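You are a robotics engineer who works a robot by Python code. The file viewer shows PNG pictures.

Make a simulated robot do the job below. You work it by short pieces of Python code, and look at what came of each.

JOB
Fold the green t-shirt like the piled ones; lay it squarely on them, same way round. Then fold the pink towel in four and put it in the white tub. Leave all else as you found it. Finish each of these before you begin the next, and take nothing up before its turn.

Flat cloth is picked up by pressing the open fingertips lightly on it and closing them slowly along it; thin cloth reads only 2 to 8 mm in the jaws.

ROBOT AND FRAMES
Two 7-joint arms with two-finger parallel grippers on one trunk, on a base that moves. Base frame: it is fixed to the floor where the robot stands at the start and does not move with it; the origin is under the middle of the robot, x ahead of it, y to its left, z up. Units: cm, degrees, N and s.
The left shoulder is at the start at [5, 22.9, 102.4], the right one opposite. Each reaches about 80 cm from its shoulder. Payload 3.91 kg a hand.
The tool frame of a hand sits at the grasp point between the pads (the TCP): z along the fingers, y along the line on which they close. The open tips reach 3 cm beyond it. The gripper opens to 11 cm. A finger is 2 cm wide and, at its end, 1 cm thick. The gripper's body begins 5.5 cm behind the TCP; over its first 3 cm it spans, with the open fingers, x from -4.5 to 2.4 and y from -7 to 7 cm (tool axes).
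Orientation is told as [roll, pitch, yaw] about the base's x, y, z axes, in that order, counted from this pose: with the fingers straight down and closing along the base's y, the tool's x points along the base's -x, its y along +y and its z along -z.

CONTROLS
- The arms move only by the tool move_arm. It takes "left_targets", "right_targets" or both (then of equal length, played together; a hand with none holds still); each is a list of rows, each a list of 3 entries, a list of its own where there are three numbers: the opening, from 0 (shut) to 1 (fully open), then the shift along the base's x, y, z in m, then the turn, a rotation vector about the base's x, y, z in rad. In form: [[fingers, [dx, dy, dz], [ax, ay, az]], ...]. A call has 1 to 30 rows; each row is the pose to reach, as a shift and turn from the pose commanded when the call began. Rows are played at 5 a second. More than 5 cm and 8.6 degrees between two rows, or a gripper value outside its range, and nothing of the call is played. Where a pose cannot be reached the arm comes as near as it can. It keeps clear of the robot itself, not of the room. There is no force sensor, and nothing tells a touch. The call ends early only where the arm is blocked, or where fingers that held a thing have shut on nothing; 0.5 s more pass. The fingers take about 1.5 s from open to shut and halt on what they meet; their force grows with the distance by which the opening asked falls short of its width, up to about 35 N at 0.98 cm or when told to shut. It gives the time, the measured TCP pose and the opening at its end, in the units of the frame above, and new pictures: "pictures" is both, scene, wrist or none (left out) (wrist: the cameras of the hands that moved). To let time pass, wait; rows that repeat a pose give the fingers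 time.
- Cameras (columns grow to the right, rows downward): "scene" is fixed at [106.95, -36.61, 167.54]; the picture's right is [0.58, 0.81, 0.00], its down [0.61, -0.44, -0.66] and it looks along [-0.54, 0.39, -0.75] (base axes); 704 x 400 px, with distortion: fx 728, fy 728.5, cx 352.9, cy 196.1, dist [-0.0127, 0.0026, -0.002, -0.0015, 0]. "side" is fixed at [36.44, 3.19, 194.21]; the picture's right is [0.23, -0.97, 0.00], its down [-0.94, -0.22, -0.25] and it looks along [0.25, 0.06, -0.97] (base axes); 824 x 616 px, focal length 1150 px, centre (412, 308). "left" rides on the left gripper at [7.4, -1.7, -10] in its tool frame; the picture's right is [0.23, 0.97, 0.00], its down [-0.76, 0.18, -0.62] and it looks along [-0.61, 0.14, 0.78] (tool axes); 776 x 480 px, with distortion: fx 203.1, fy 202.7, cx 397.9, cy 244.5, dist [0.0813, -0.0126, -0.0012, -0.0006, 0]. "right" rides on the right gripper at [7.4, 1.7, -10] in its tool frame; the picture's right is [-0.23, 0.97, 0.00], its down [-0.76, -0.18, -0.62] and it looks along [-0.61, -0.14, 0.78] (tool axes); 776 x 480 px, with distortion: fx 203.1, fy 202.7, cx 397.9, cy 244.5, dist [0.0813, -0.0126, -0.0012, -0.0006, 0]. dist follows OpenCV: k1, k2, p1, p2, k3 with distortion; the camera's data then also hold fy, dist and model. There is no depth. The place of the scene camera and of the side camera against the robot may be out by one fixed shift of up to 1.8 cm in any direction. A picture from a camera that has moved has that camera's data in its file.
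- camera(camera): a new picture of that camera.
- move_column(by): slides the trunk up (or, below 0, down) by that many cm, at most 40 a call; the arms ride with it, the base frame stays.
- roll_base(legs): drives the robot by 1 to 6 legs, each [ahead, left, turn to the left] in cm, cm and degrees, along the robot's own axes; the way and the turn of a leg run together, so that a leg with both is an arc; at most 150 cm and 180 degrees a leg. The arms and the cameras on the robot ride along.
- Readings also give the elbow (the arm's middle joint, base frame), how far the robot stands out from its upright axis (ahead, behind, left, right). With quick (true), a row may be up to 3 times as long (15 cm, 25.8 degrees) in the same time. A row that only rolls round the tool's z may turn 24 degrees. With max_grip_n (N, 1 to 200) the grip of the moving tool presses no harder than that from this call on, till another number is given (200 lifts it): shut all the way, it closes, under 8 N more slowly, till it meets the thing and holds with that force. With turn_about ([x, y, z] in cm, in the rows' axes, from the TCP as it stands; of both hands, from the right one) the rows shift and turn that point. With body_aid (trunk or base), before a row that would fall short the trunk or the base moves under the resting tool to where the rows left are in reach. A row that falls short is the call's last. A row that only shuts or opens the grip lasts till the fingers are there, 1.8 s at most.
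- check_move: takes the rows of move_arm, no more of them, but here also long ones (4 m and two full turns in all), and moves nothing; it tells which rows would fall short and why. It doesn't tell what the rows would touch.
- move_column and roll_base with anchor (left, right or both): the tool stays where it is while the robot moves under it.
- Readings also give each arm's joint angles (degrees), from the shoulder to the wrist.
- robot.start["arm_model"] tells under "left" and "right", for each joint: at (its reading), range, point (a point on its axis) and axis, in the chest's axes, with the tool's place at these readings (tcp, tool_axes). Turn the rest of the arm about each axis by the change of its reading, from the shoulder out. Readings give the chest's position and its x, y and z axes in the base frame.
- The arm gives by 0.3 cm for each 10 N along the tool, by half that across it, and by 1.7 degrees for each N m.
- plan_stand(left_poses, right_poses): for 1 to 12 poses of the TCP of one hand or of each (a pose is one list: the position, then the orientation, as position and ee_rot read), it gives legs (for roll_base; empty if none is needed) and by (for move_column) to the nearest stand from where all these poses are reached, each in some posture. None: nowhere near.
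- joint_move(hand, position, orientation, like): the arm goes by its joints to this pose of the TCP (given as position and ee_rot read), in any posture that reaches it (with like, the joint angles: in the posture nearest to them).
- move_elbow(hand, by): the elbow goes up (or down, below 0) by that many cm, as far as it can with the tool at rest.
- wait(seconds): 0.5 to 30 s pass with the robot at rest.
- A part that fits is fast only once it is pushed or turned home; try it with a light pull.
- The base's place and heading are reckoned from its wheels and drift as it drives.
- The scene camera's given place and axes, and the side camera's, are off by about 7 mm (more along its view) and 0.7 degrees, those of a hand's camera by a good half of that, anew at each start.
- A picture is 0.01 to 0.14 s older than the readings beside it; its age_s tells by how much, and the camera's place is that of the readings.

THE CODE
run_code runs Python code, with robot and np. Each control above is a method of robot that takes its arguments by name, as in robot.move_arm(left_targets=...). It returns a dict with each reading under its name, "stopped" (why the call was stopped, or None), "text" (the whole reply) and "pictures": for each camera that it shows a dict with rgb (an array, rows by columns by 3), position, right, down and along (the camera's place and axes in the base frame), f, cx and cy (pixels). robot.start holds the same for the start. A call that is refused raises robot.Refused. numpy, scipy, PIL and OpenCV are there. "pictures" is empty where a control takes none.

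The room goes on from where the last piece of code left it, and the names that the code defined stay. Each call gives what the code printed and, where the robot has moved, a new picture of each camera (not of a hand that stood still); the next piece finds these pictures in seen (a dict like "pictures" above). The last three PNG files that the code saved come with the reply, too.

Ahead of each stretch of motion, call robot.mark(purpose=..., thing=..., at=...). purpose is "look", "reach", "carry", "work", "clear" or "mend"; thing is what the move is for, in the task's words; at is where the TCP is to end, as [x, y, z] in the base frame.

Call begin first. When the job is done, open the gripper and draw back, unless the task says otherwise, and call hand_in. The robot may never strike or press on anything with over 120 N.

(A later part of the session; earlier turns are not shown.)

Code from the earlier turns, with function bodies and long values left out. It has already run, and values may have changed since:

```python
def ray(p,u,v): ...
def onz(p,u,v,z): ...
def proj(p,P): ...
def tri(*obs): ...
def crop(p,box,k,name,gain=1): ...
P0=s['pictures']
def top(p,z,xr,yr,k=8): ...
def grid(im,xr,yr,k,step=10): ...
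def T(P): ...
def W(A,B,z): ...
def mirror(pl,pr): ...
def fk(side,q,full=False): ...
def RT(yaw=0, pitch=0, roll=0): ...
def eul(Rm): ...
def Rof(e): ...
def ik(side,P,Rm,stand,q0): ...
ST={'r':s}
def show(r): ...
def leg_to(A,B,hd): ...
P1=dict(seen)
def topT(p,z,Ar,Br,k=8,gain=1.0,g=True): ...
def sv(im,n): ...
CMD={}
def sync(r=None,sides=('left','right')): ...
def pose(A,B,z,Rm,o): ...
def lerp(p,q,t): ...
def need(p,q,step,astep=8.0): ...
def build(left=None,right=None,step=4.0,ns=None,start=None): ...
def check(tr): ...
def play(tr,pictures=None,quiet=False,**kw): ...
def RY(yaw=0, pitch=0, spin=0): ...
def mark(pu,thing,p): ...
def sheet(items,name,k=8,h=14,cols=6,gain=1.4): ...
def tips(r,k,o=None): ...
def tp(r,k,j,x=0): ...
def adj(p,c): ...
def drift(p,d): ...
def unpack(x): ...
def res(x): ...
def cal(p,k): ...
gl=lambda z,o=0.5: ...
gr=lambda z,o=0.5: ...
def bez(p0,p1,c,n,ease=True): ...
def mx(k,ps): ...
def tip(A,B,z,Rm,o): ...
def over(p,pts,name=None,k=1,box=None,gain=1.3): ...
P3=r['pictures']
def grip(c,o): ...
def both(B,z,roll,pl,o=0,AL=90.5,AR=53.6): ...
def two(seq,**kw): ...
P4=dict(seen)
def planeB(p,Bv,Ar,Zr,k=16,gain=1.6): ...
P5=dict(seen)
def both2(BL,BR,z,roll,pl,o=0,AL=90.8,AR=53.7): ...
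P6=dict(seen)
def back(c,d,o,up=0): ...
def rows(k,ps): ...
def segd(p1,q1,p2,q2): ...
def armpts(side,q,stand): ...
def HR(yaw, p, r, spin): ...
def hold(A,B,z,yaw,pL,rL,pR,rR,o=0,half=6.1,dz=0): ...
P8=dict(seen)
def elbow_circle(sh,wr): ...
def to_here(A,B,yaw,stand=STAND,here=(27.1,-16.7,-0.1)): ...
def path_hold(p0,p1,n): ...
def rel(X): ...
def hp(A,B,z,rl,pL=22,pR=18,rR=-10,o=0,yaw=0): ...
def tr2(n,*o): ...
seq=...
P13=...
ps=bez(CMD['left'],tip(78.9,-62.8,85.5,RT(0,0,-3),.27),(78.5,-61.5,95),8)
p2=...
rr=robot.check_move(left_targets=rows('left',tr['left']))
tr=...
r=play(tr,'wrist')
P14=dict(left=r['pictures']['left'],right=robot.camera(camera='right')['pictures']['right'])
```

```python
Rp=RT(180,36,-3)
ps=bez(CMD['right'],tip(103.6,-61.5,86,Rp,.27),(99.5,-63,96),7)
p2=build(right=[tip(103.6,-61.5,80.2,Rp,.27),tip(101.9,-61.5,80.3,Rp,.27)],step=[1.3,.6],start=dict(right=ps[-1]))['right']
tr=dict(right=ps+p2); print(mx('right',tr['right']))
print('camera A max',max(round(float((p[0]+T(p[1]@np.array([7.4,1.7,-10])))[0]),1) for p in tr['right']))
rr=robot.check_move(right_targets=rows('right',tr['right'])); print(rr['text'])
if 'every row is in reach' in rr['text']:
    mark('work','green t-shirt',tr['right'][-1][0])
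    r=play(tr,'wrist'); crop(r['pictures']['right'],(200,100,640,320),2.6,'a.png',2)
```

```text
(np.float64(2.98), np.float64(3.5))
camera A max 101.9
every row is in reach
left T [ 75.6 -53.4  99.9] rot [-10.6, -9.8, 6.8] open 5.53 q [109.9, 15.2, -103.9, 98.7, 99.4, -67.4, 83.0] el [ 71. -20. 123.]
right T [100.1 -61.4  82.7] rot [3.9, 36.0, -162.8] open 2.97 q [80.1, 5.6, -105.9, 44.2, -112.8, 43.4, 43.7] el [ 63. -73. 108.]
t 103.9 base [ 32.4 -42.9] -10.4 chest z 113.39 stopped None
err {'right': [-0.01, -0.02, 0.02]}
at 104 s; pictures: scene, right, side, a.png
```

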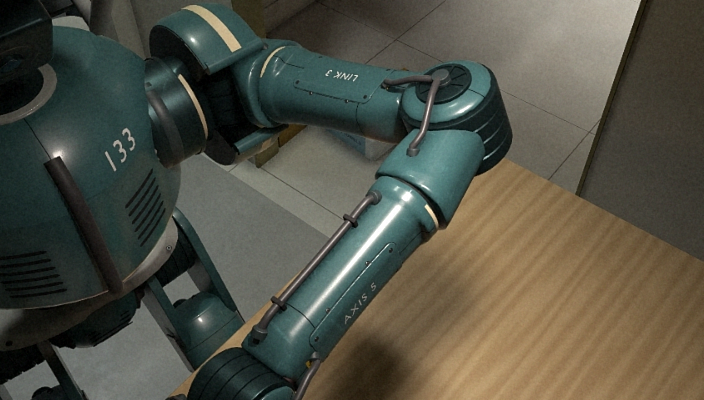

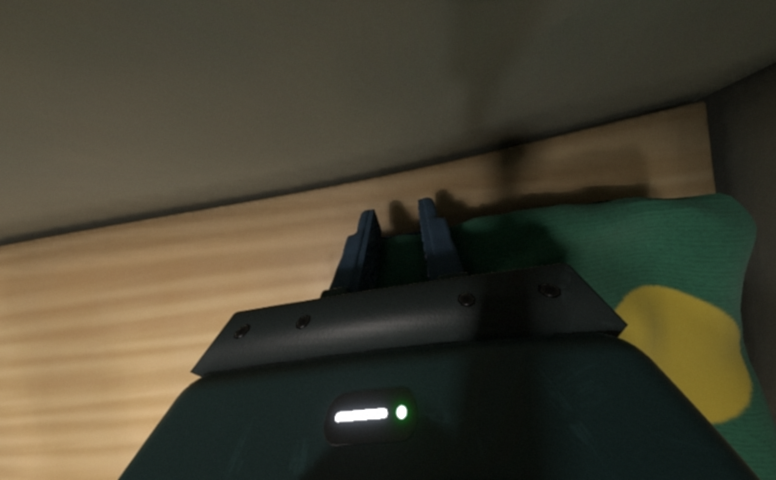

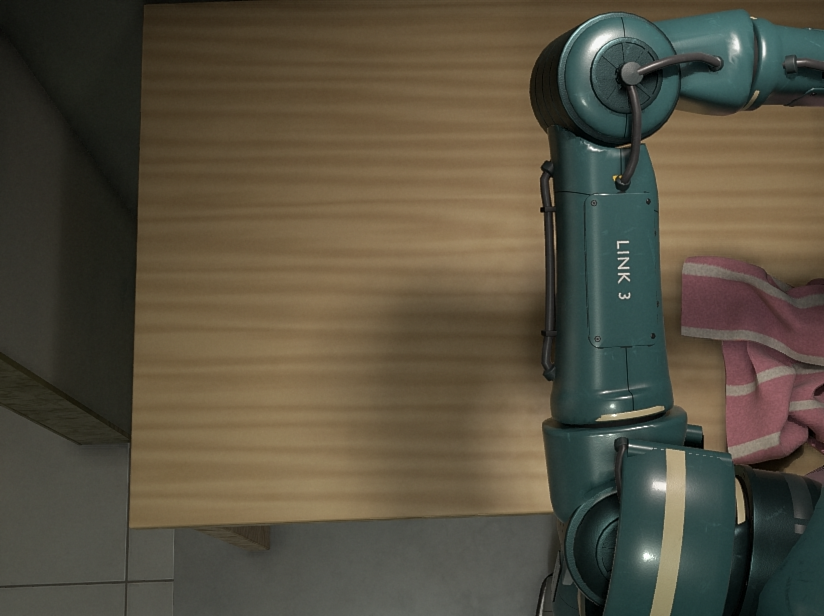

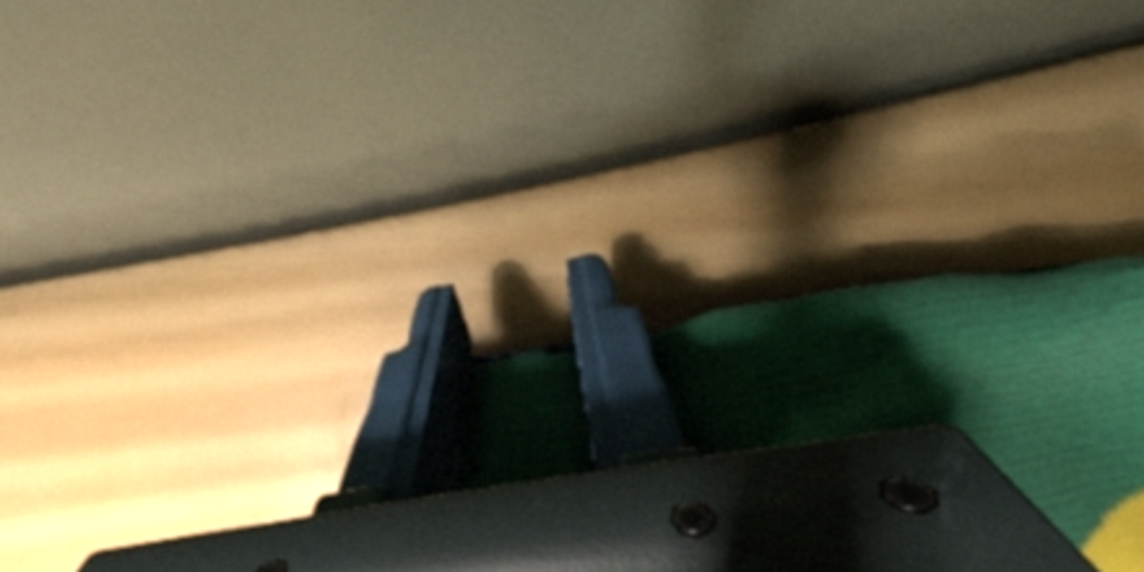

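```python
tr=build(right=[tip(102.5,-61.5,82.5,Rp,.27),tip(101.5,-61.5,88,RT(180,32,-4),.35),tip(94,-59,102,RT(180,17,-8),.8)],step=[1.2,2.8,3.5])
mark('clear','green t-shirt',tr['right'][-1][0])
r=play(tr,'wrist'); P15=dict(right=r['pictures']['right'],left=robot.camera(camera='left')['pictures']['left'])
sv(np.hstack([topT(cal(P15[k],k),81.7,(72,110),(-90,-45),17,1.7) for k in('right','left')]),'a.png')
```

```text
left T [ 75.6 -53.4  99.9] rot [-10.6, -9.8, 6.8] open 5.53 q [110.0, 15.2, -103.8, 98.7, 99.5, -67.5, 83.0] el [ 71. -20. 123.]
right T [ 93.  -58.6 104.9] rot [8.4, 16.9, -162.8] open 8.82 q [104.6, 6.4, -98.6, 55.2, -90.9, 84.0, 37.2] el [ 63. -73. 121.]
t 106.6 base [ 32.4 -42.9] -10.4 chest z 113.36 stopped None
err {'right': [-0.11, 0.02, 0.02]}
at 107 s; pictures: scene, right, side, a.png
```

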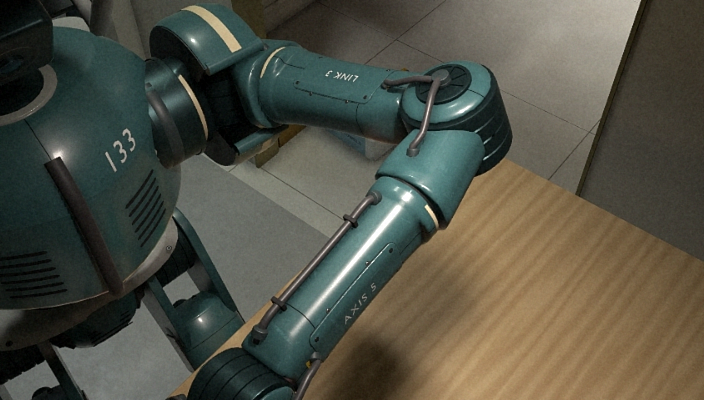

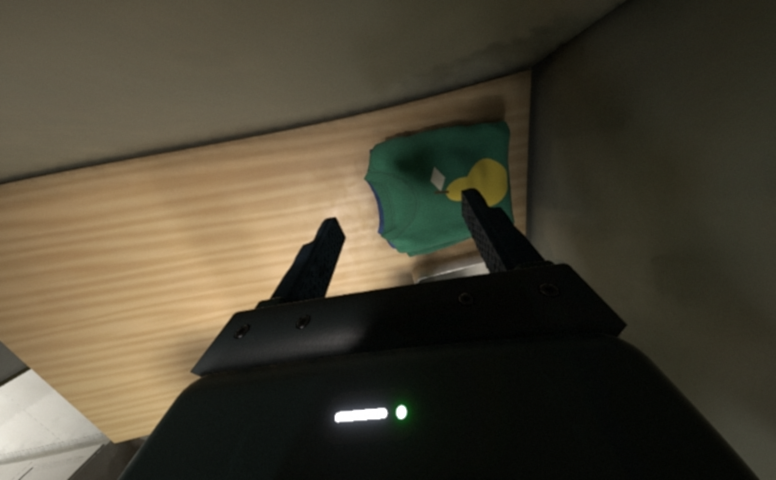

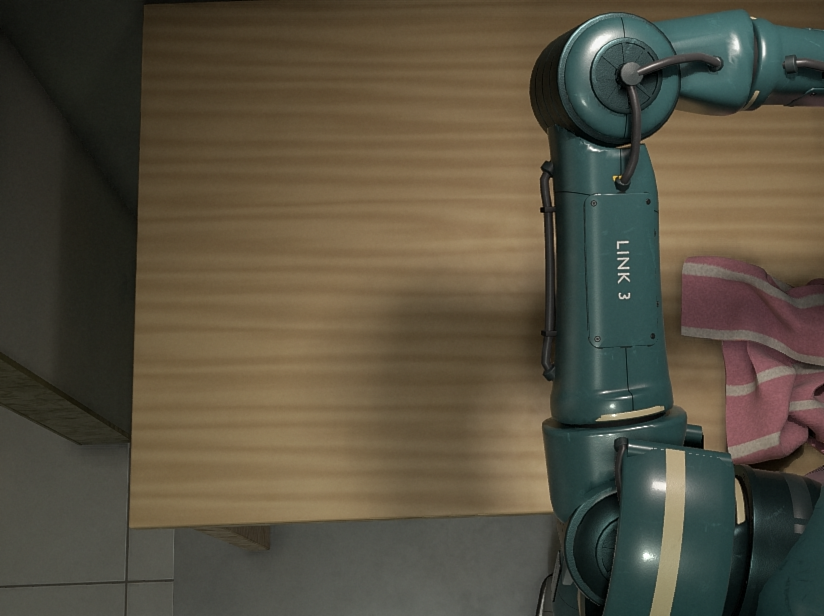

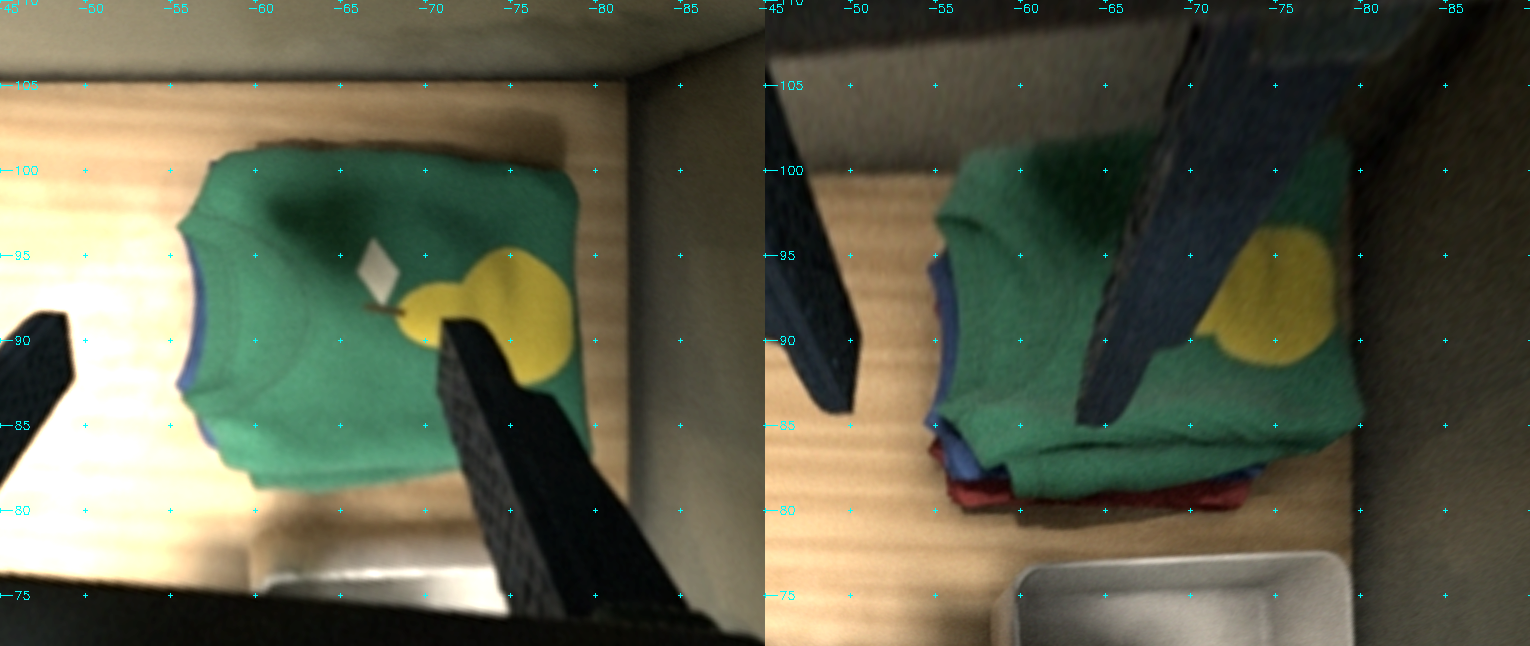

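```python
mark('reach','pink towel',(61,-56,80))
lg=leg_to(24,-22,0); print(lg)
r=robot.roll_base(legs=[lg]); show(r); sync(r); print(r['stands out'])
P16={k:robot.camera(camera=k)['pictures'][k] for k in('left','right','side')}
crop(P16['side'],(640,220,824,500),4,'a.png',1.6)
```

```text
[-10.3, 20.0, 10.4]
left T [ 68.4 -25.   99.9] rot [-10.6, -9.8, 17.1] open 5.53 q [110.0, 15.2, -103.8, 98.7, 99.5, -67.5, 83.0] el [ 58.   7. 123.]
right T [ 86.6 -27.1 104.8] rot [8.4, 16.9, -152.5] open 8.82 q [104.6, 6.4, -98.6, 55.0, -90.9, 84.0, 37.2] el [ 59. -46. 121.]
t 109.0 base [ 24.2 -21.9] -0.0 chest z 113.36 stopped None
[68.0, 30.0, 35.0, 31.0]
at 109 s; pictures: scene, right, left, side, a.png
```

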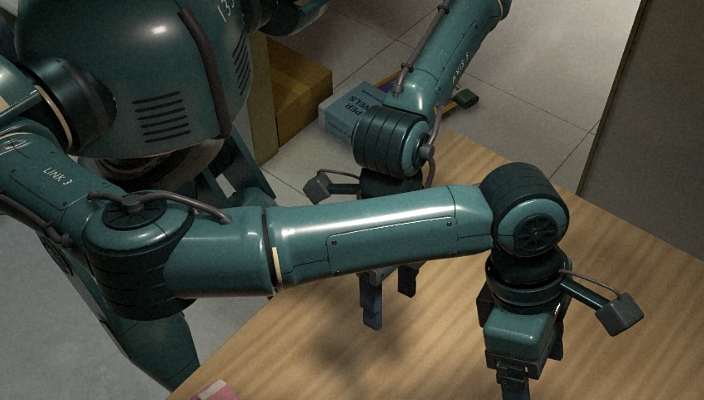

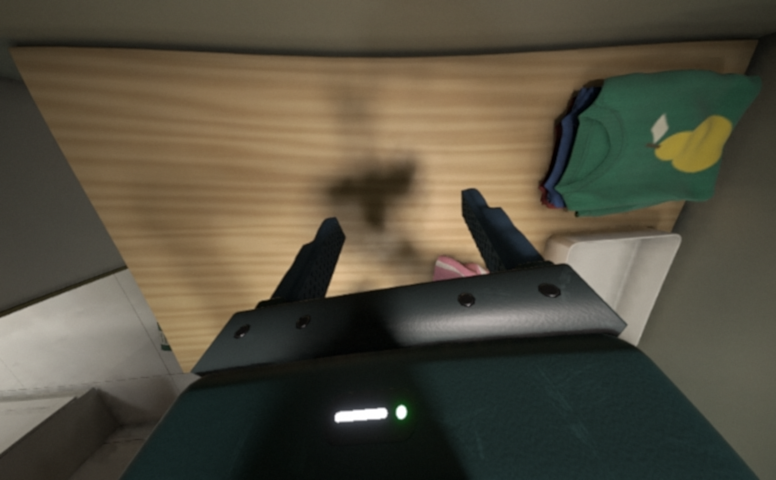

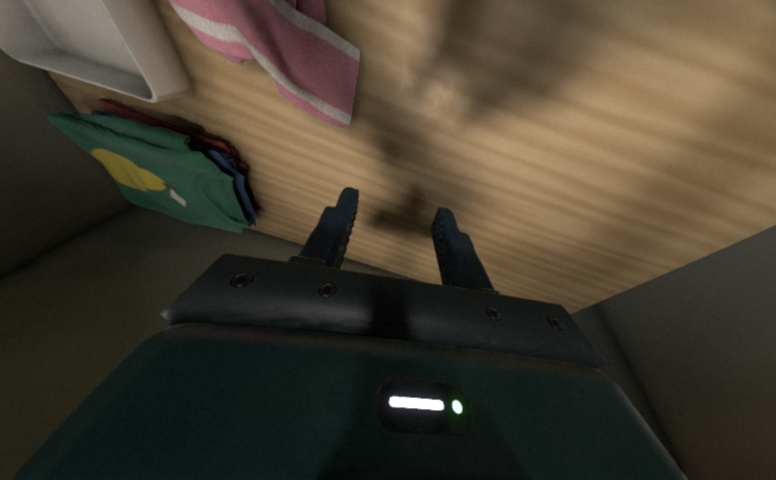

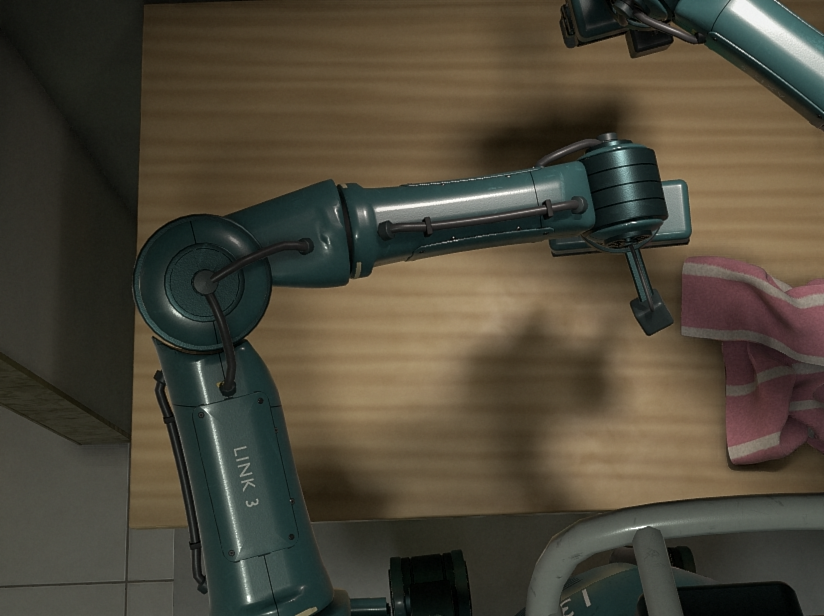

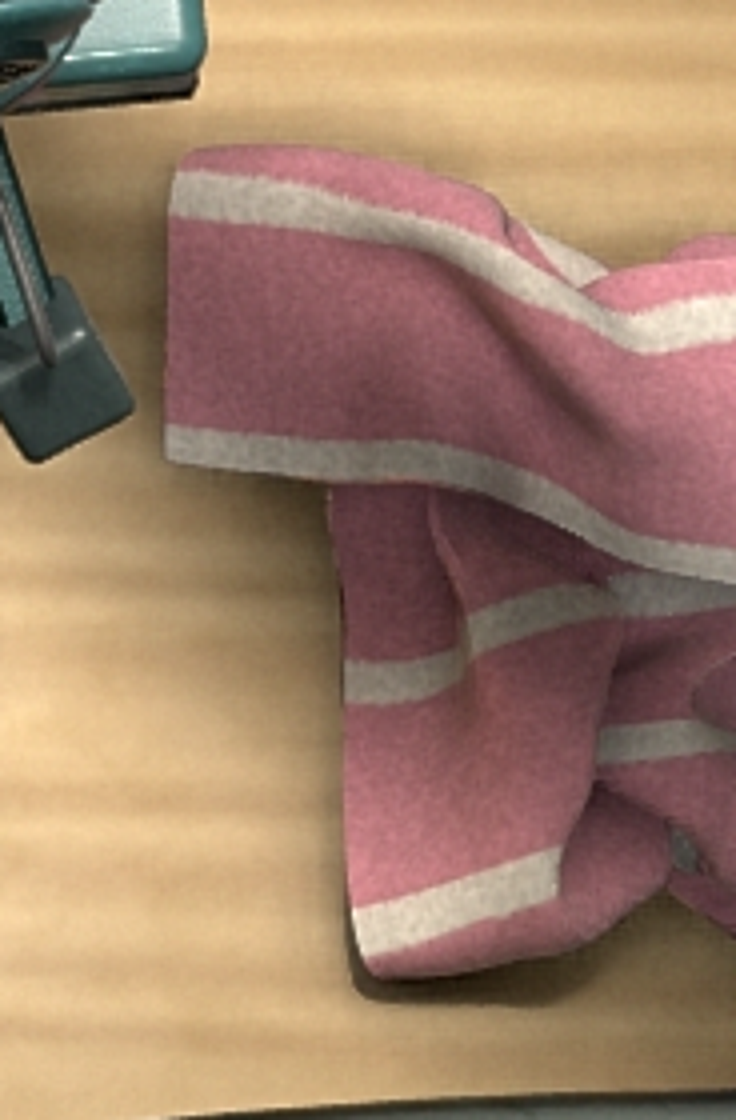

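```python
rc=cal(P16['right'],'right'); lc=cal(P16['left'],'left'); r15=cal(P15['right'],'right'); l15=cal(P15['left'],'left'); r14=cal(P14['right'],'right'); l13=cal(P13['left'],'left')
tr2('near fold corner',(lc,48,118),(rc,712,200),(l15,261,170))
tr2('far fold corner',(rc,761,81),(r15,506,123))
tr2('leaf',(rc,660,127),(lc,177,197),(r15,438,179))
tr2('pear centre',(r14,443,211),(l13,348,161))
tr2('stem tip',(rc,646,145),(r15,438,193))
crop(P16['left'],(30,80,290,250),4.5,'a.png',2.2)
crop(P16['right'],(520,40,776,240),4.5,'b.png',1.6)
sdc=cal(P16['side'],'side'); r4=cal(P4['right'],'right'); r1c=cal(P1['right'],'right'); r8=cal(P8['right'],'right')
tr2('towel left corner',(sdc,681,335),(r1c,369,131),(r8,447,97),(r4,310,202))
tr2('same, now',(sdc,681,335),(lc,361,50))
tr2('towel right corner',(r1c,229,124),(r4,211,199))
tr2('towel near corner',(r1c,188,26),(r4,183,152))
```

```text
near fold corner [ 83.4 -77.2  84.5] [0.2, 0.64, 0.51]
far fold corner [ 99.2 -77.   84.5] [0.17, 0.17]
leaf [ 94.2 -67.1  83.1] [0.27, 0.19, 0.14]
pear centre [ 91.4 -74.5  82.3] [0.41, 0.41]
stem tip [ 92.  -66.7  82.8] [0.12, 0.12]
towel left corner [ 64.6 -35.8  76.2] [0.18, 0.33, 0.4, 0.3]
same, now [ 64.8 -36.1  74.9] [0.03, 0.03]
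towel right corner [ 59.1 -57.2  77.6] [0.19, 0.19]
towel near corner [ 49.1 -53.6  78.3] [0.16, 0.16]
at 109 s; pictures: a.png, b.png
```

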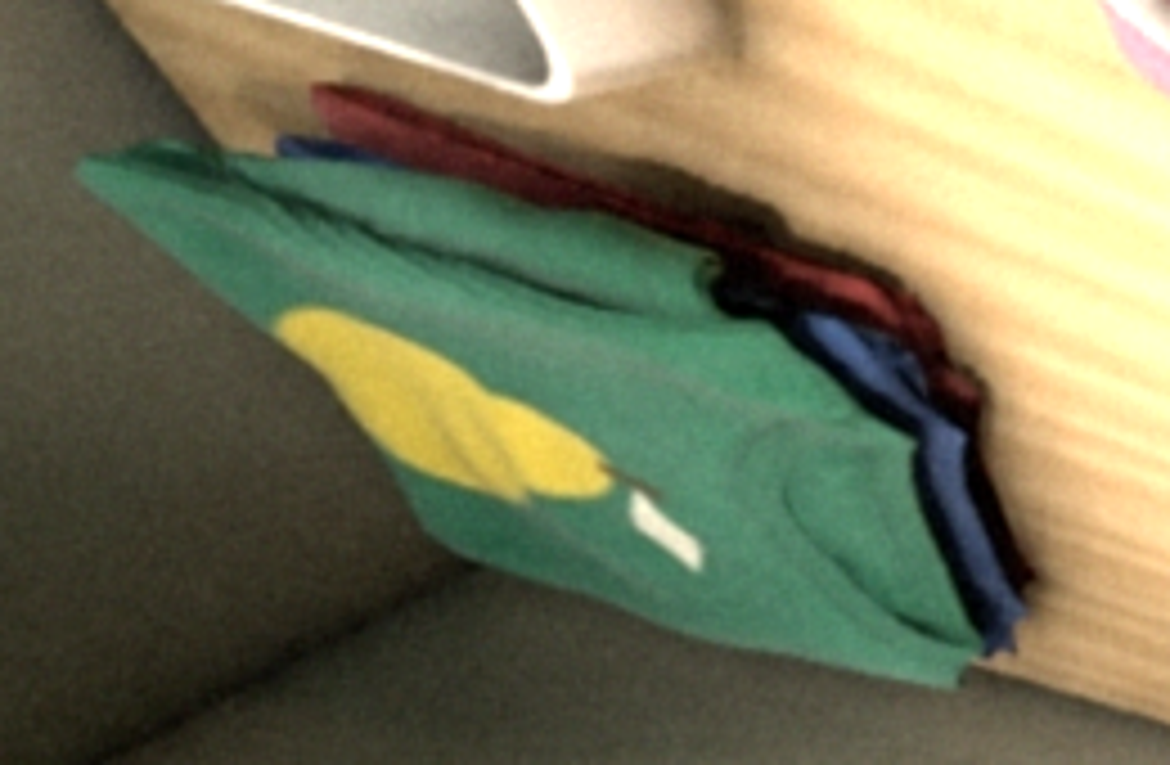

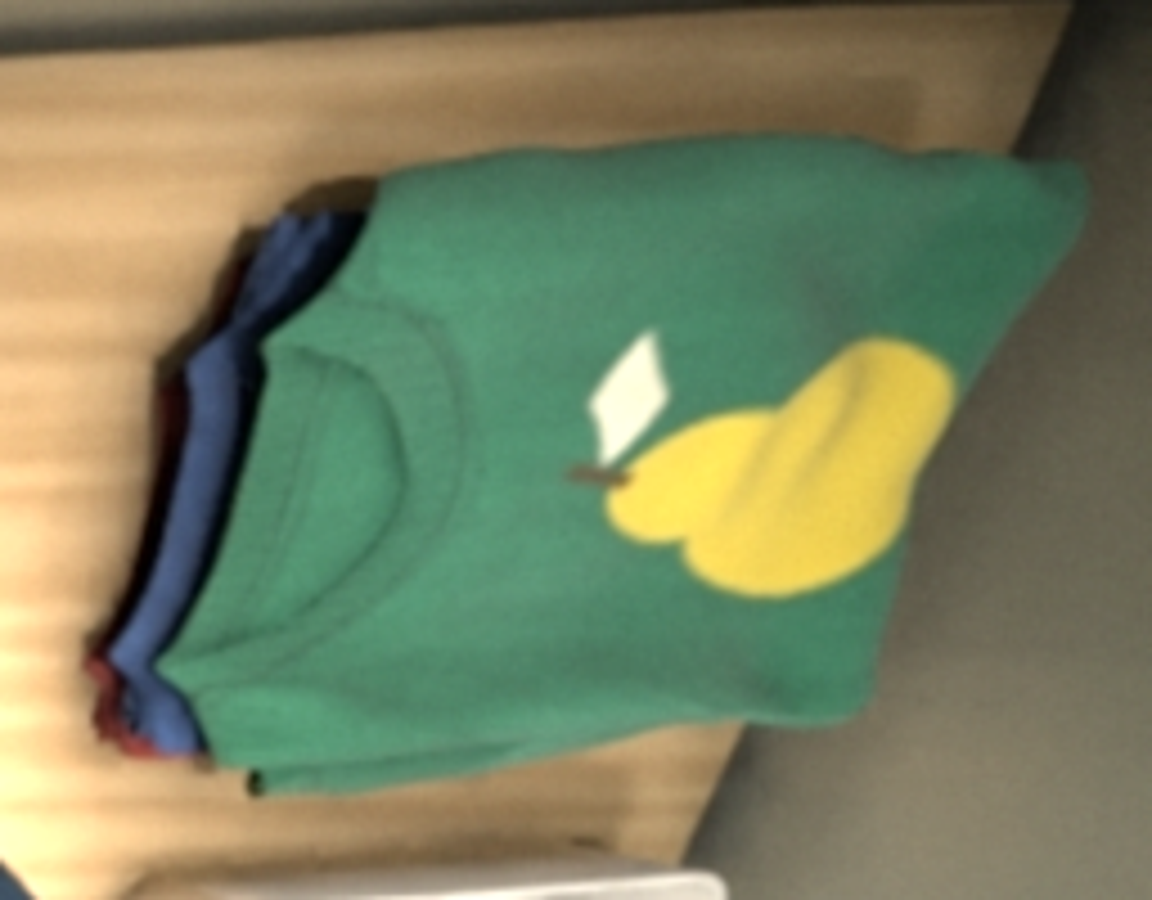

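```python
pl=bez(CMD['left'],tip(66.5,-35.5,84,RT(-90,0,-12),.36),(66,-27,96),18)
pr=bez(CMD['right'],tip(61.5,-56.5,87,RT(-90),.36),(76,-54,102),18)
tr=dict(left=pl,right=pr); print(mx('left',pl),mx('right',pr))
q=np.array(ST['r']['right_joint angles']); here=(24.2,-21.9,0,113.4)
for p in pr[2::3]: q,e,el=ik('right',W(*p[0]),p[1],here,q); print(round(e,1),el.round(0),end='; ')
rr=robot.check_move(**{k+'_targets':rows(k,tr[k]) for k in tr}); print(rr['text'])
if 'every row is in reach' in rr['text']:
    mark('reach','pink towel',(61.5,-57,79.5))
    r=play(tr,'wrist'); P17=r['pictures']
    crop(P17['left'],(200,60,600,290),2.9,'a.png',1.7); crop(P17['right'],(200,40,600,290),2.9,'b.png',1.5)
```

```text
(np.float64(1.26), np.float64(6.3)) (np.float64(3.05), np.float64(5.6))
0.0 [ 58. -54. 121.]; 0.0 [ 54. -62. 120.]; 0.0 [ 49. -68. 118.]; 0.0 [ 44. -72. 116.]; 0.0 [ 40. -74. 115.]; 0.0 [ 38. -75. 114.]; every row is in reach
left T [ 66.4 -34.8  87. ] rot [-0.1, -11.9, -75.0] open 4.03 q [89.7, -2.5, -104.3, 78.7, 94.8, -64.3, -9.9] el [ 60.  -2. 113.]
right T [ 61.5 -56.4  90. ] rot [0.0, 0.0, -75.3] open 4.13 q [95.8, 76.7, -105.0, 118.3, -93.2, 81.1, -48.0] el [ 38. -75. 114.]
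t 113.1 base [ 24.2 -21.8] -0.0 chest z 113.37 stopped None
err {'left': [-0.06, 0.12, 0.02], 'right': [-0.01, 0.06, 0.03]}
at 113 s; pictures: scene, right, left, side, a.png, b.png
```

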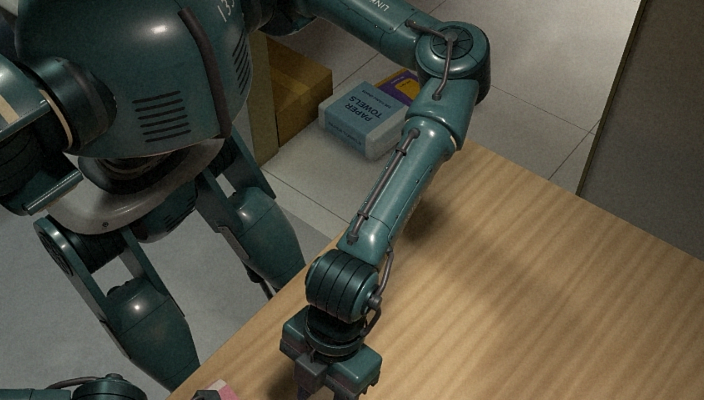

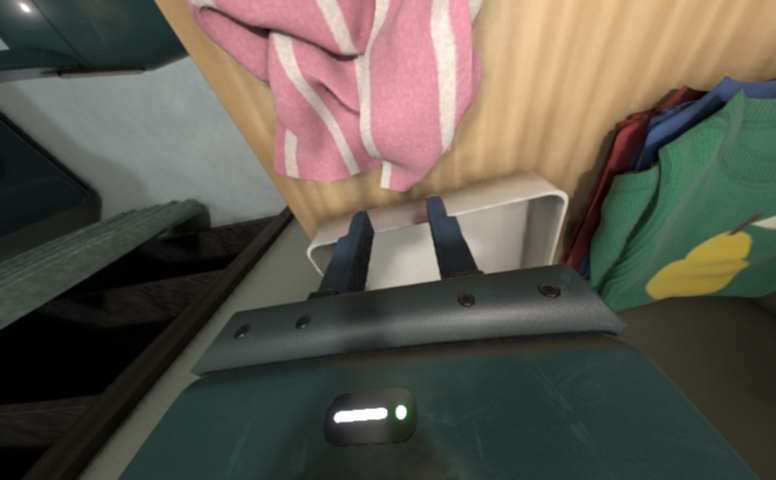

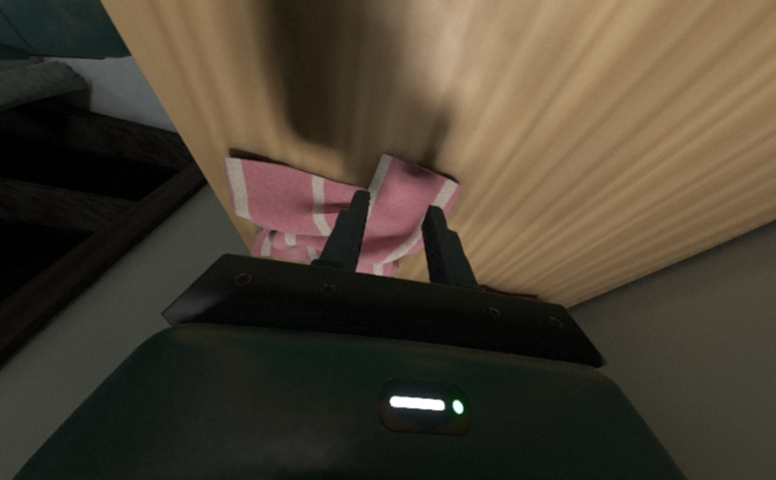

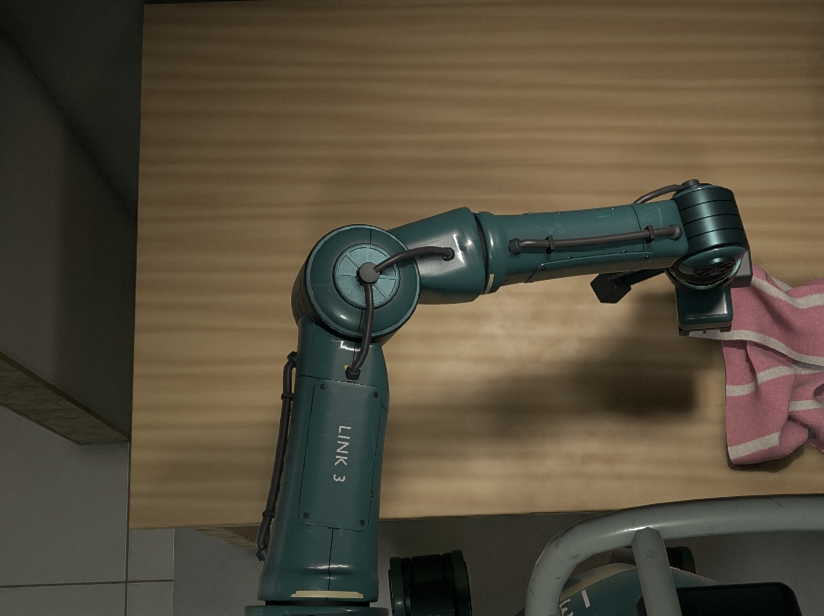

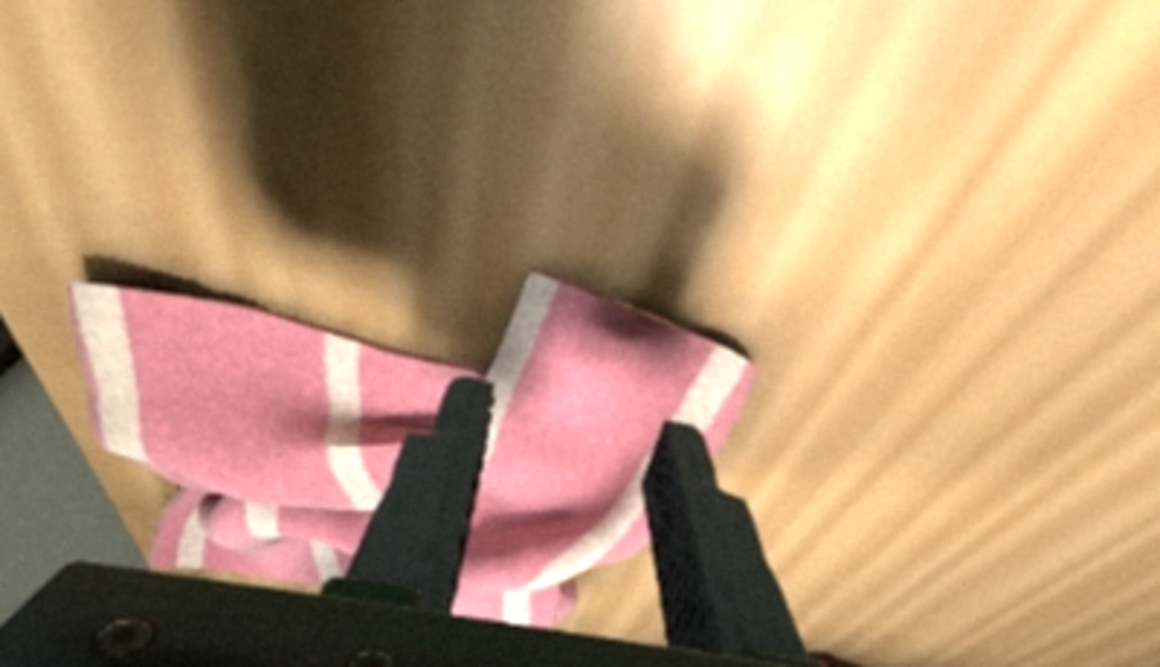

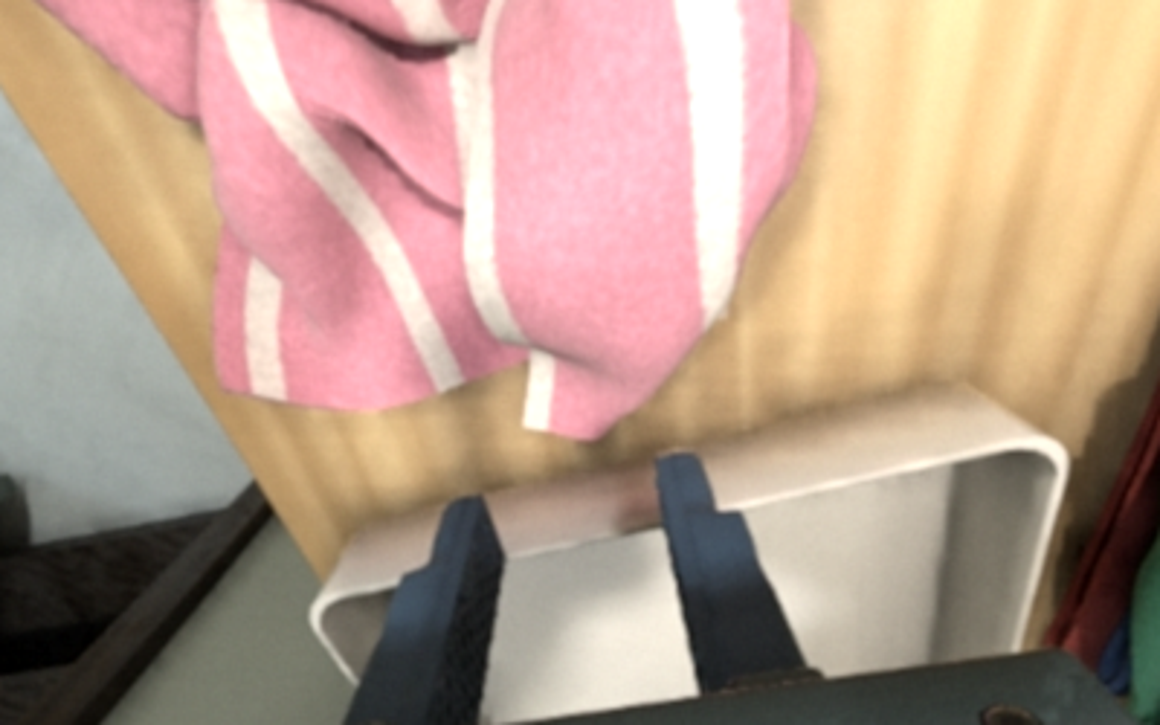

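```python
rc=cal(P17['right'],'right'); lc=cal(P17['left'],'left'); r3=cal(P3['right'],'right'); r5=cal(P5['right'],'right'); r6=cal(P6['right'],'right')
tr2('R corner',(rc,380.5,187.5),(r1c,229,124))
tr2('R kink',(rc,405,191.5),(r1c,233,142))
tr2('R drape',(rc,381,158),(r1c,245,125))
tr2('near corner',(rc,275,174),(r1c,188,26))
tr2('L corner',(lc,383,153.5),(sdc,681,335)); print(T(onz(lc,383,153.5,76.4)).round(1))
tr2('L far',(lc,459,184),(sdc,683,262))
print('tub rim', [T(onz(rc,u,v,83.2)).round(1) for u,v in[(320,244),(375,230),(440,216),(553,190)]])
print('tub foot', [T(onz(rc,u,v,76.1)).round(1) for u,v in[(322,223),(375,208),(440,193),(528,172)]])
sv(np.hstack([topT(rc,76.6,(46,76),(-66,-46),26,1.3),topT(lc,76.6,(46,76),(-50,-30),26,1.6)]),'a.png')
```

```text
R corner [ 59.  -57.9  76.9] [0.03, 0.03]
R kink [ 61.6 -59.   77.1] [0.22, 0.22]
R drape [ 59.8 -54.5  78. ] [0.34, 0.34]
near corner [ 49.  -53.5  78.7] [0.01, 0.01]
L corner [ 64.6 -36.   75.4] [0.03, 0.03]
[ 64.6 -35.5  76.4]
L far [ 72.7 -36.7  76.6] [0.21, 0.21]
tub rim [array([ 52.2, -60.1,  83.2]), array([ 58.4, -59.6,  83.2]), array([ 65. , -59.4,  83.2]), array([ 74.5, -59. ,  83.2])]
tub foot [array([ 49.5, -61.4,  76.1]), array([ 57.4, -60.7,  76.1]), array([ 66. , -60.5,  76.1]), array([ 75.9, -60.3,  76.1])]
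at 113 s; pictures: a.png
```

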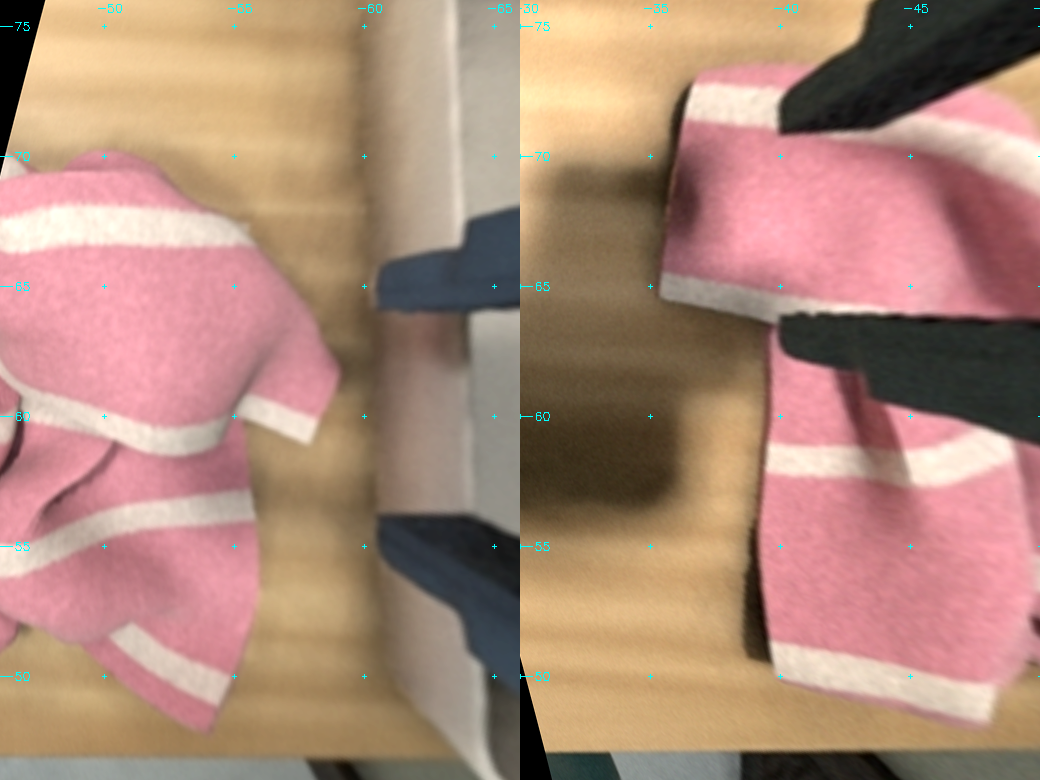

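```python
RL=RT(-98,0,-10); RR=RT(-90,3,-14)
tr=build(left=[tip(67.0,-37.5,79,RL,.29),tip(67.0,-37.5,76.15,RL,.29)],right=[tip(61.8,-56.9,80.5,RR,.27),tip(61.8,-57.0,76.3,RR,.27)],step=[2.2,.9])
rr=robot.check_move(**{k+'_targets':rows(k,tr[k]) for k in tr}); print(rr['text'])
if 'every row is in reach' in rr['text']:
    r=play(tr,'wrist'); pp=r['pictures']
    crop(pp['left'],(260,110,540,280),4,'a.png',1.8); crop(pp['right'],(260,110,540,280),4,'b.png',1.4)
```

```text
every row is in reach
left T [ 67.  -36.9  79.6] rot [1.8, -10.1, -83.3] open 3.18 q [80.9, -10.1, -108.8, 65.3, 91.1, -60.8, -22.1] el [ 59.  -6. 108.]
right T [ 61.6 -56.1  79.7] rot [3.5, -14.2, -75.2] open 2.94 q [84.3, 65.4, -114.4, 115.9, -117.5, 74.7, -31.6] el [ 44. -72. 111.]
t 115.1 base [ 24.2 -21.8] -0.0 chest z 113.6 stopped None
err {'left': [-0.02, 0.1, 0.52], 'right': [-0.05, 0.18, 0.52]}
at 115 s; pictures: scene, right, left, side, a.png, b.png
```

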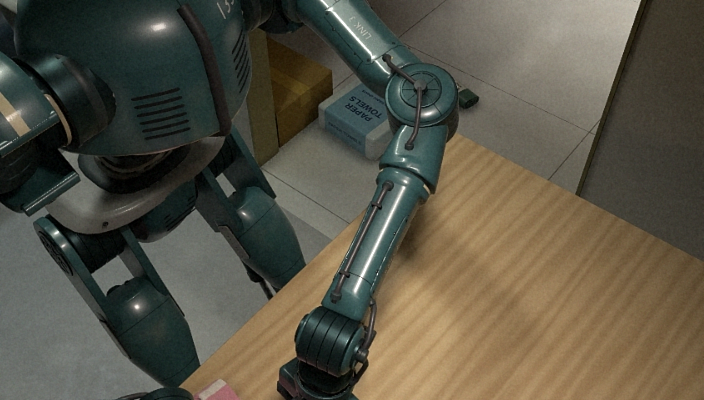

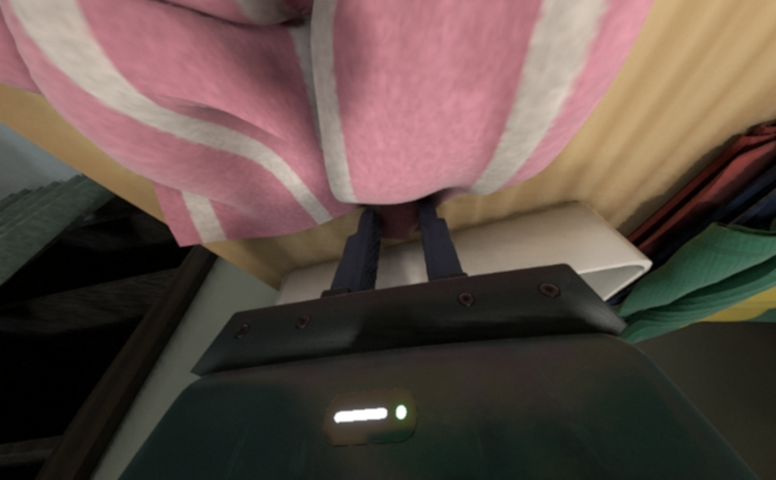

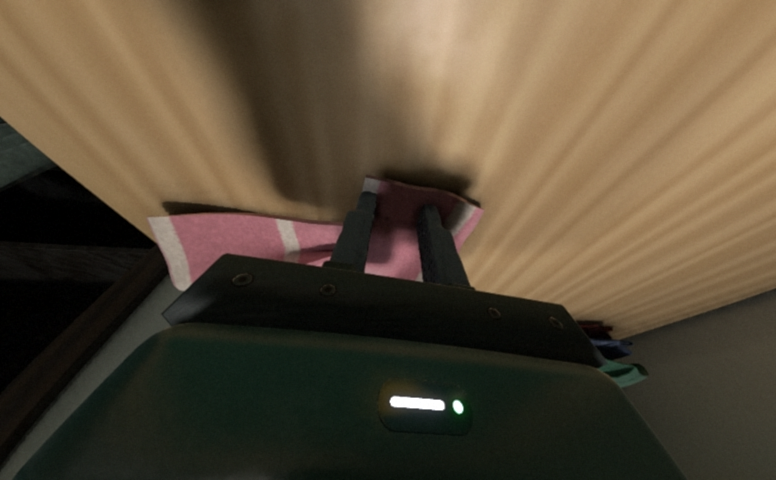

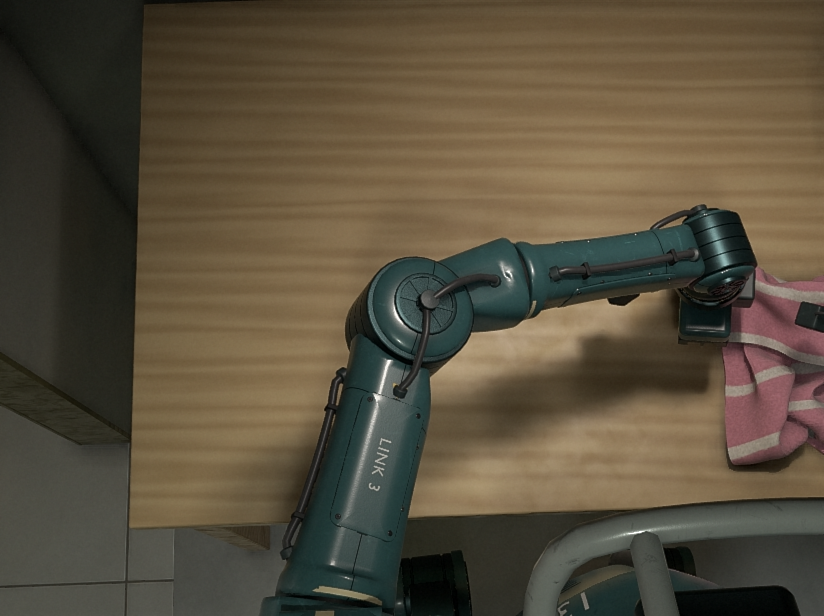

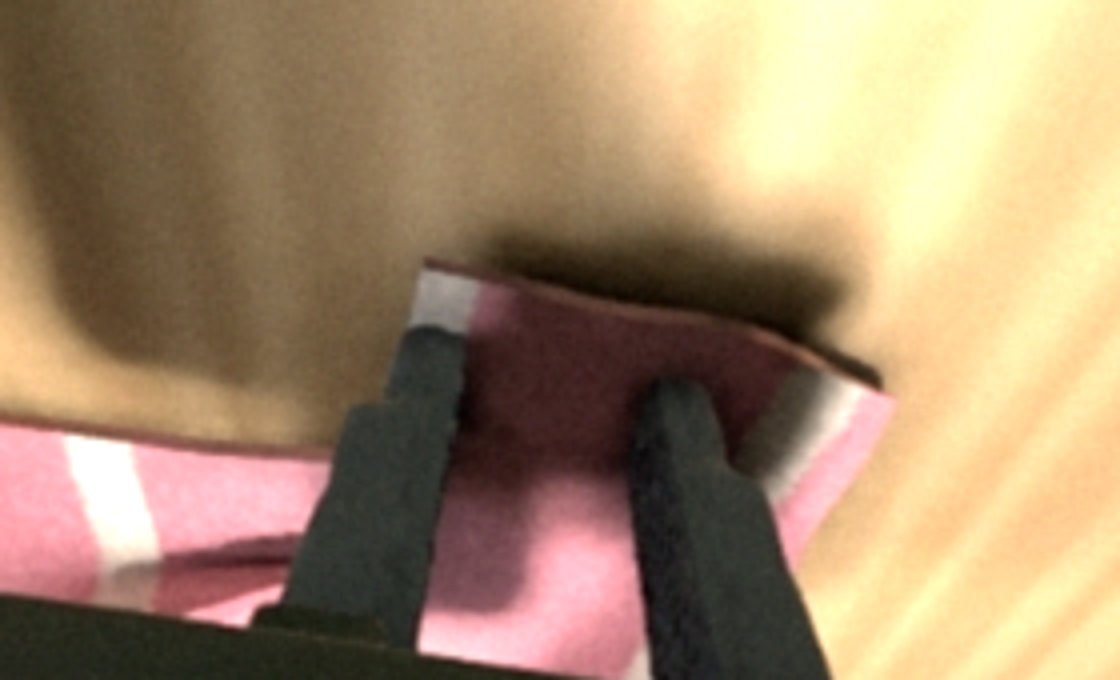

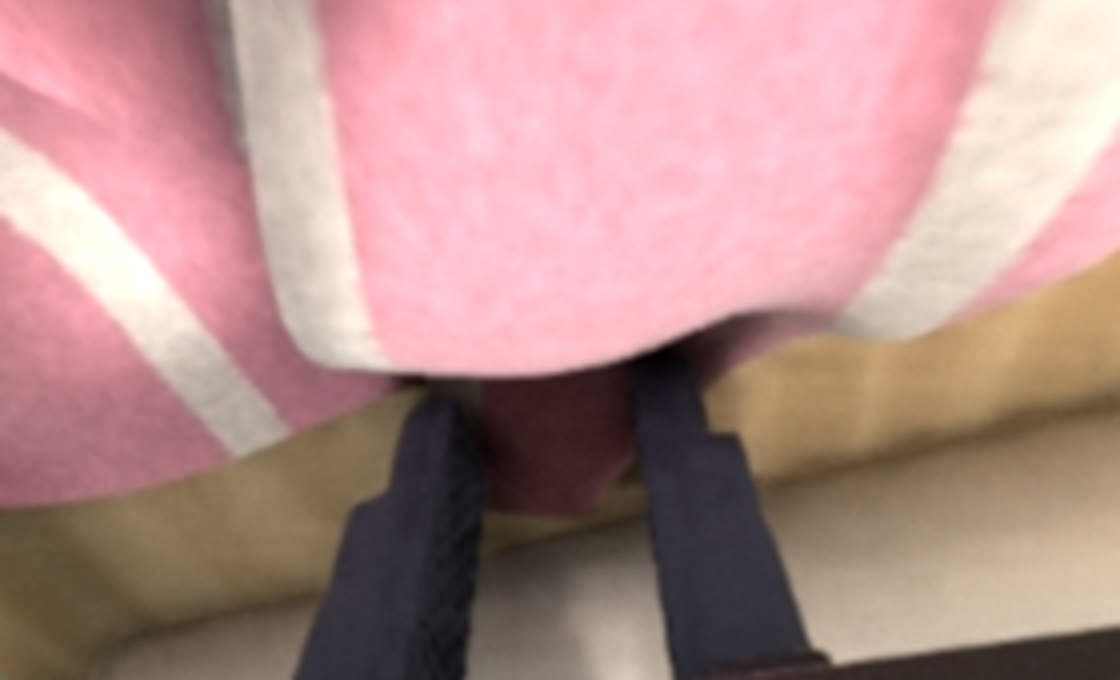

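```python
up=lambda c,d,o: (c[0]+np.array([0,0,d]),c[1],o)
mark('work','pink towel',CMD['right'][0])
tr=build(left=[up(CMD['left'],.2,.22),up(CMD['left'],.2,0)],right=[up(CMD['right'],.2,.2),up(CMD['right'],.2,0)],ns=[1,3])
r=play(tr,'wrist'); pp=r['pictures']
crop(pp['left'],(260,110,540,280),4,'a.png',1.8); crop(pp['right'],(260,110,540,280),4,'b.png',1.6)
```

```text
left T [ 67.1 -36.9  79.7] rot [2.0, -10.1, -83.3] open 0.49 q [81.0, -9.9, -108.7, 65.7, 90.8, -60.7, -21.7] el [ 59.  -6. 108.]
right T [ 61.7 -56.2  79.8] rot [3.4, -14.0, -74.9] open 0.0 q [84.4, 65.6, -114.3, 115.9, -117.3, 74.7, -32.1] el [ 43. -73. 111.]
t 121.6 base [ 24.2 -21.8] -0.0 chest z 113.54 stopped None
err {'left': [0.06, 0.11, 0.36], 'right': [0.03, 0.1, 0.39]}
at 122 s; pictures: scene, right, left, side, a.png, b.png
```

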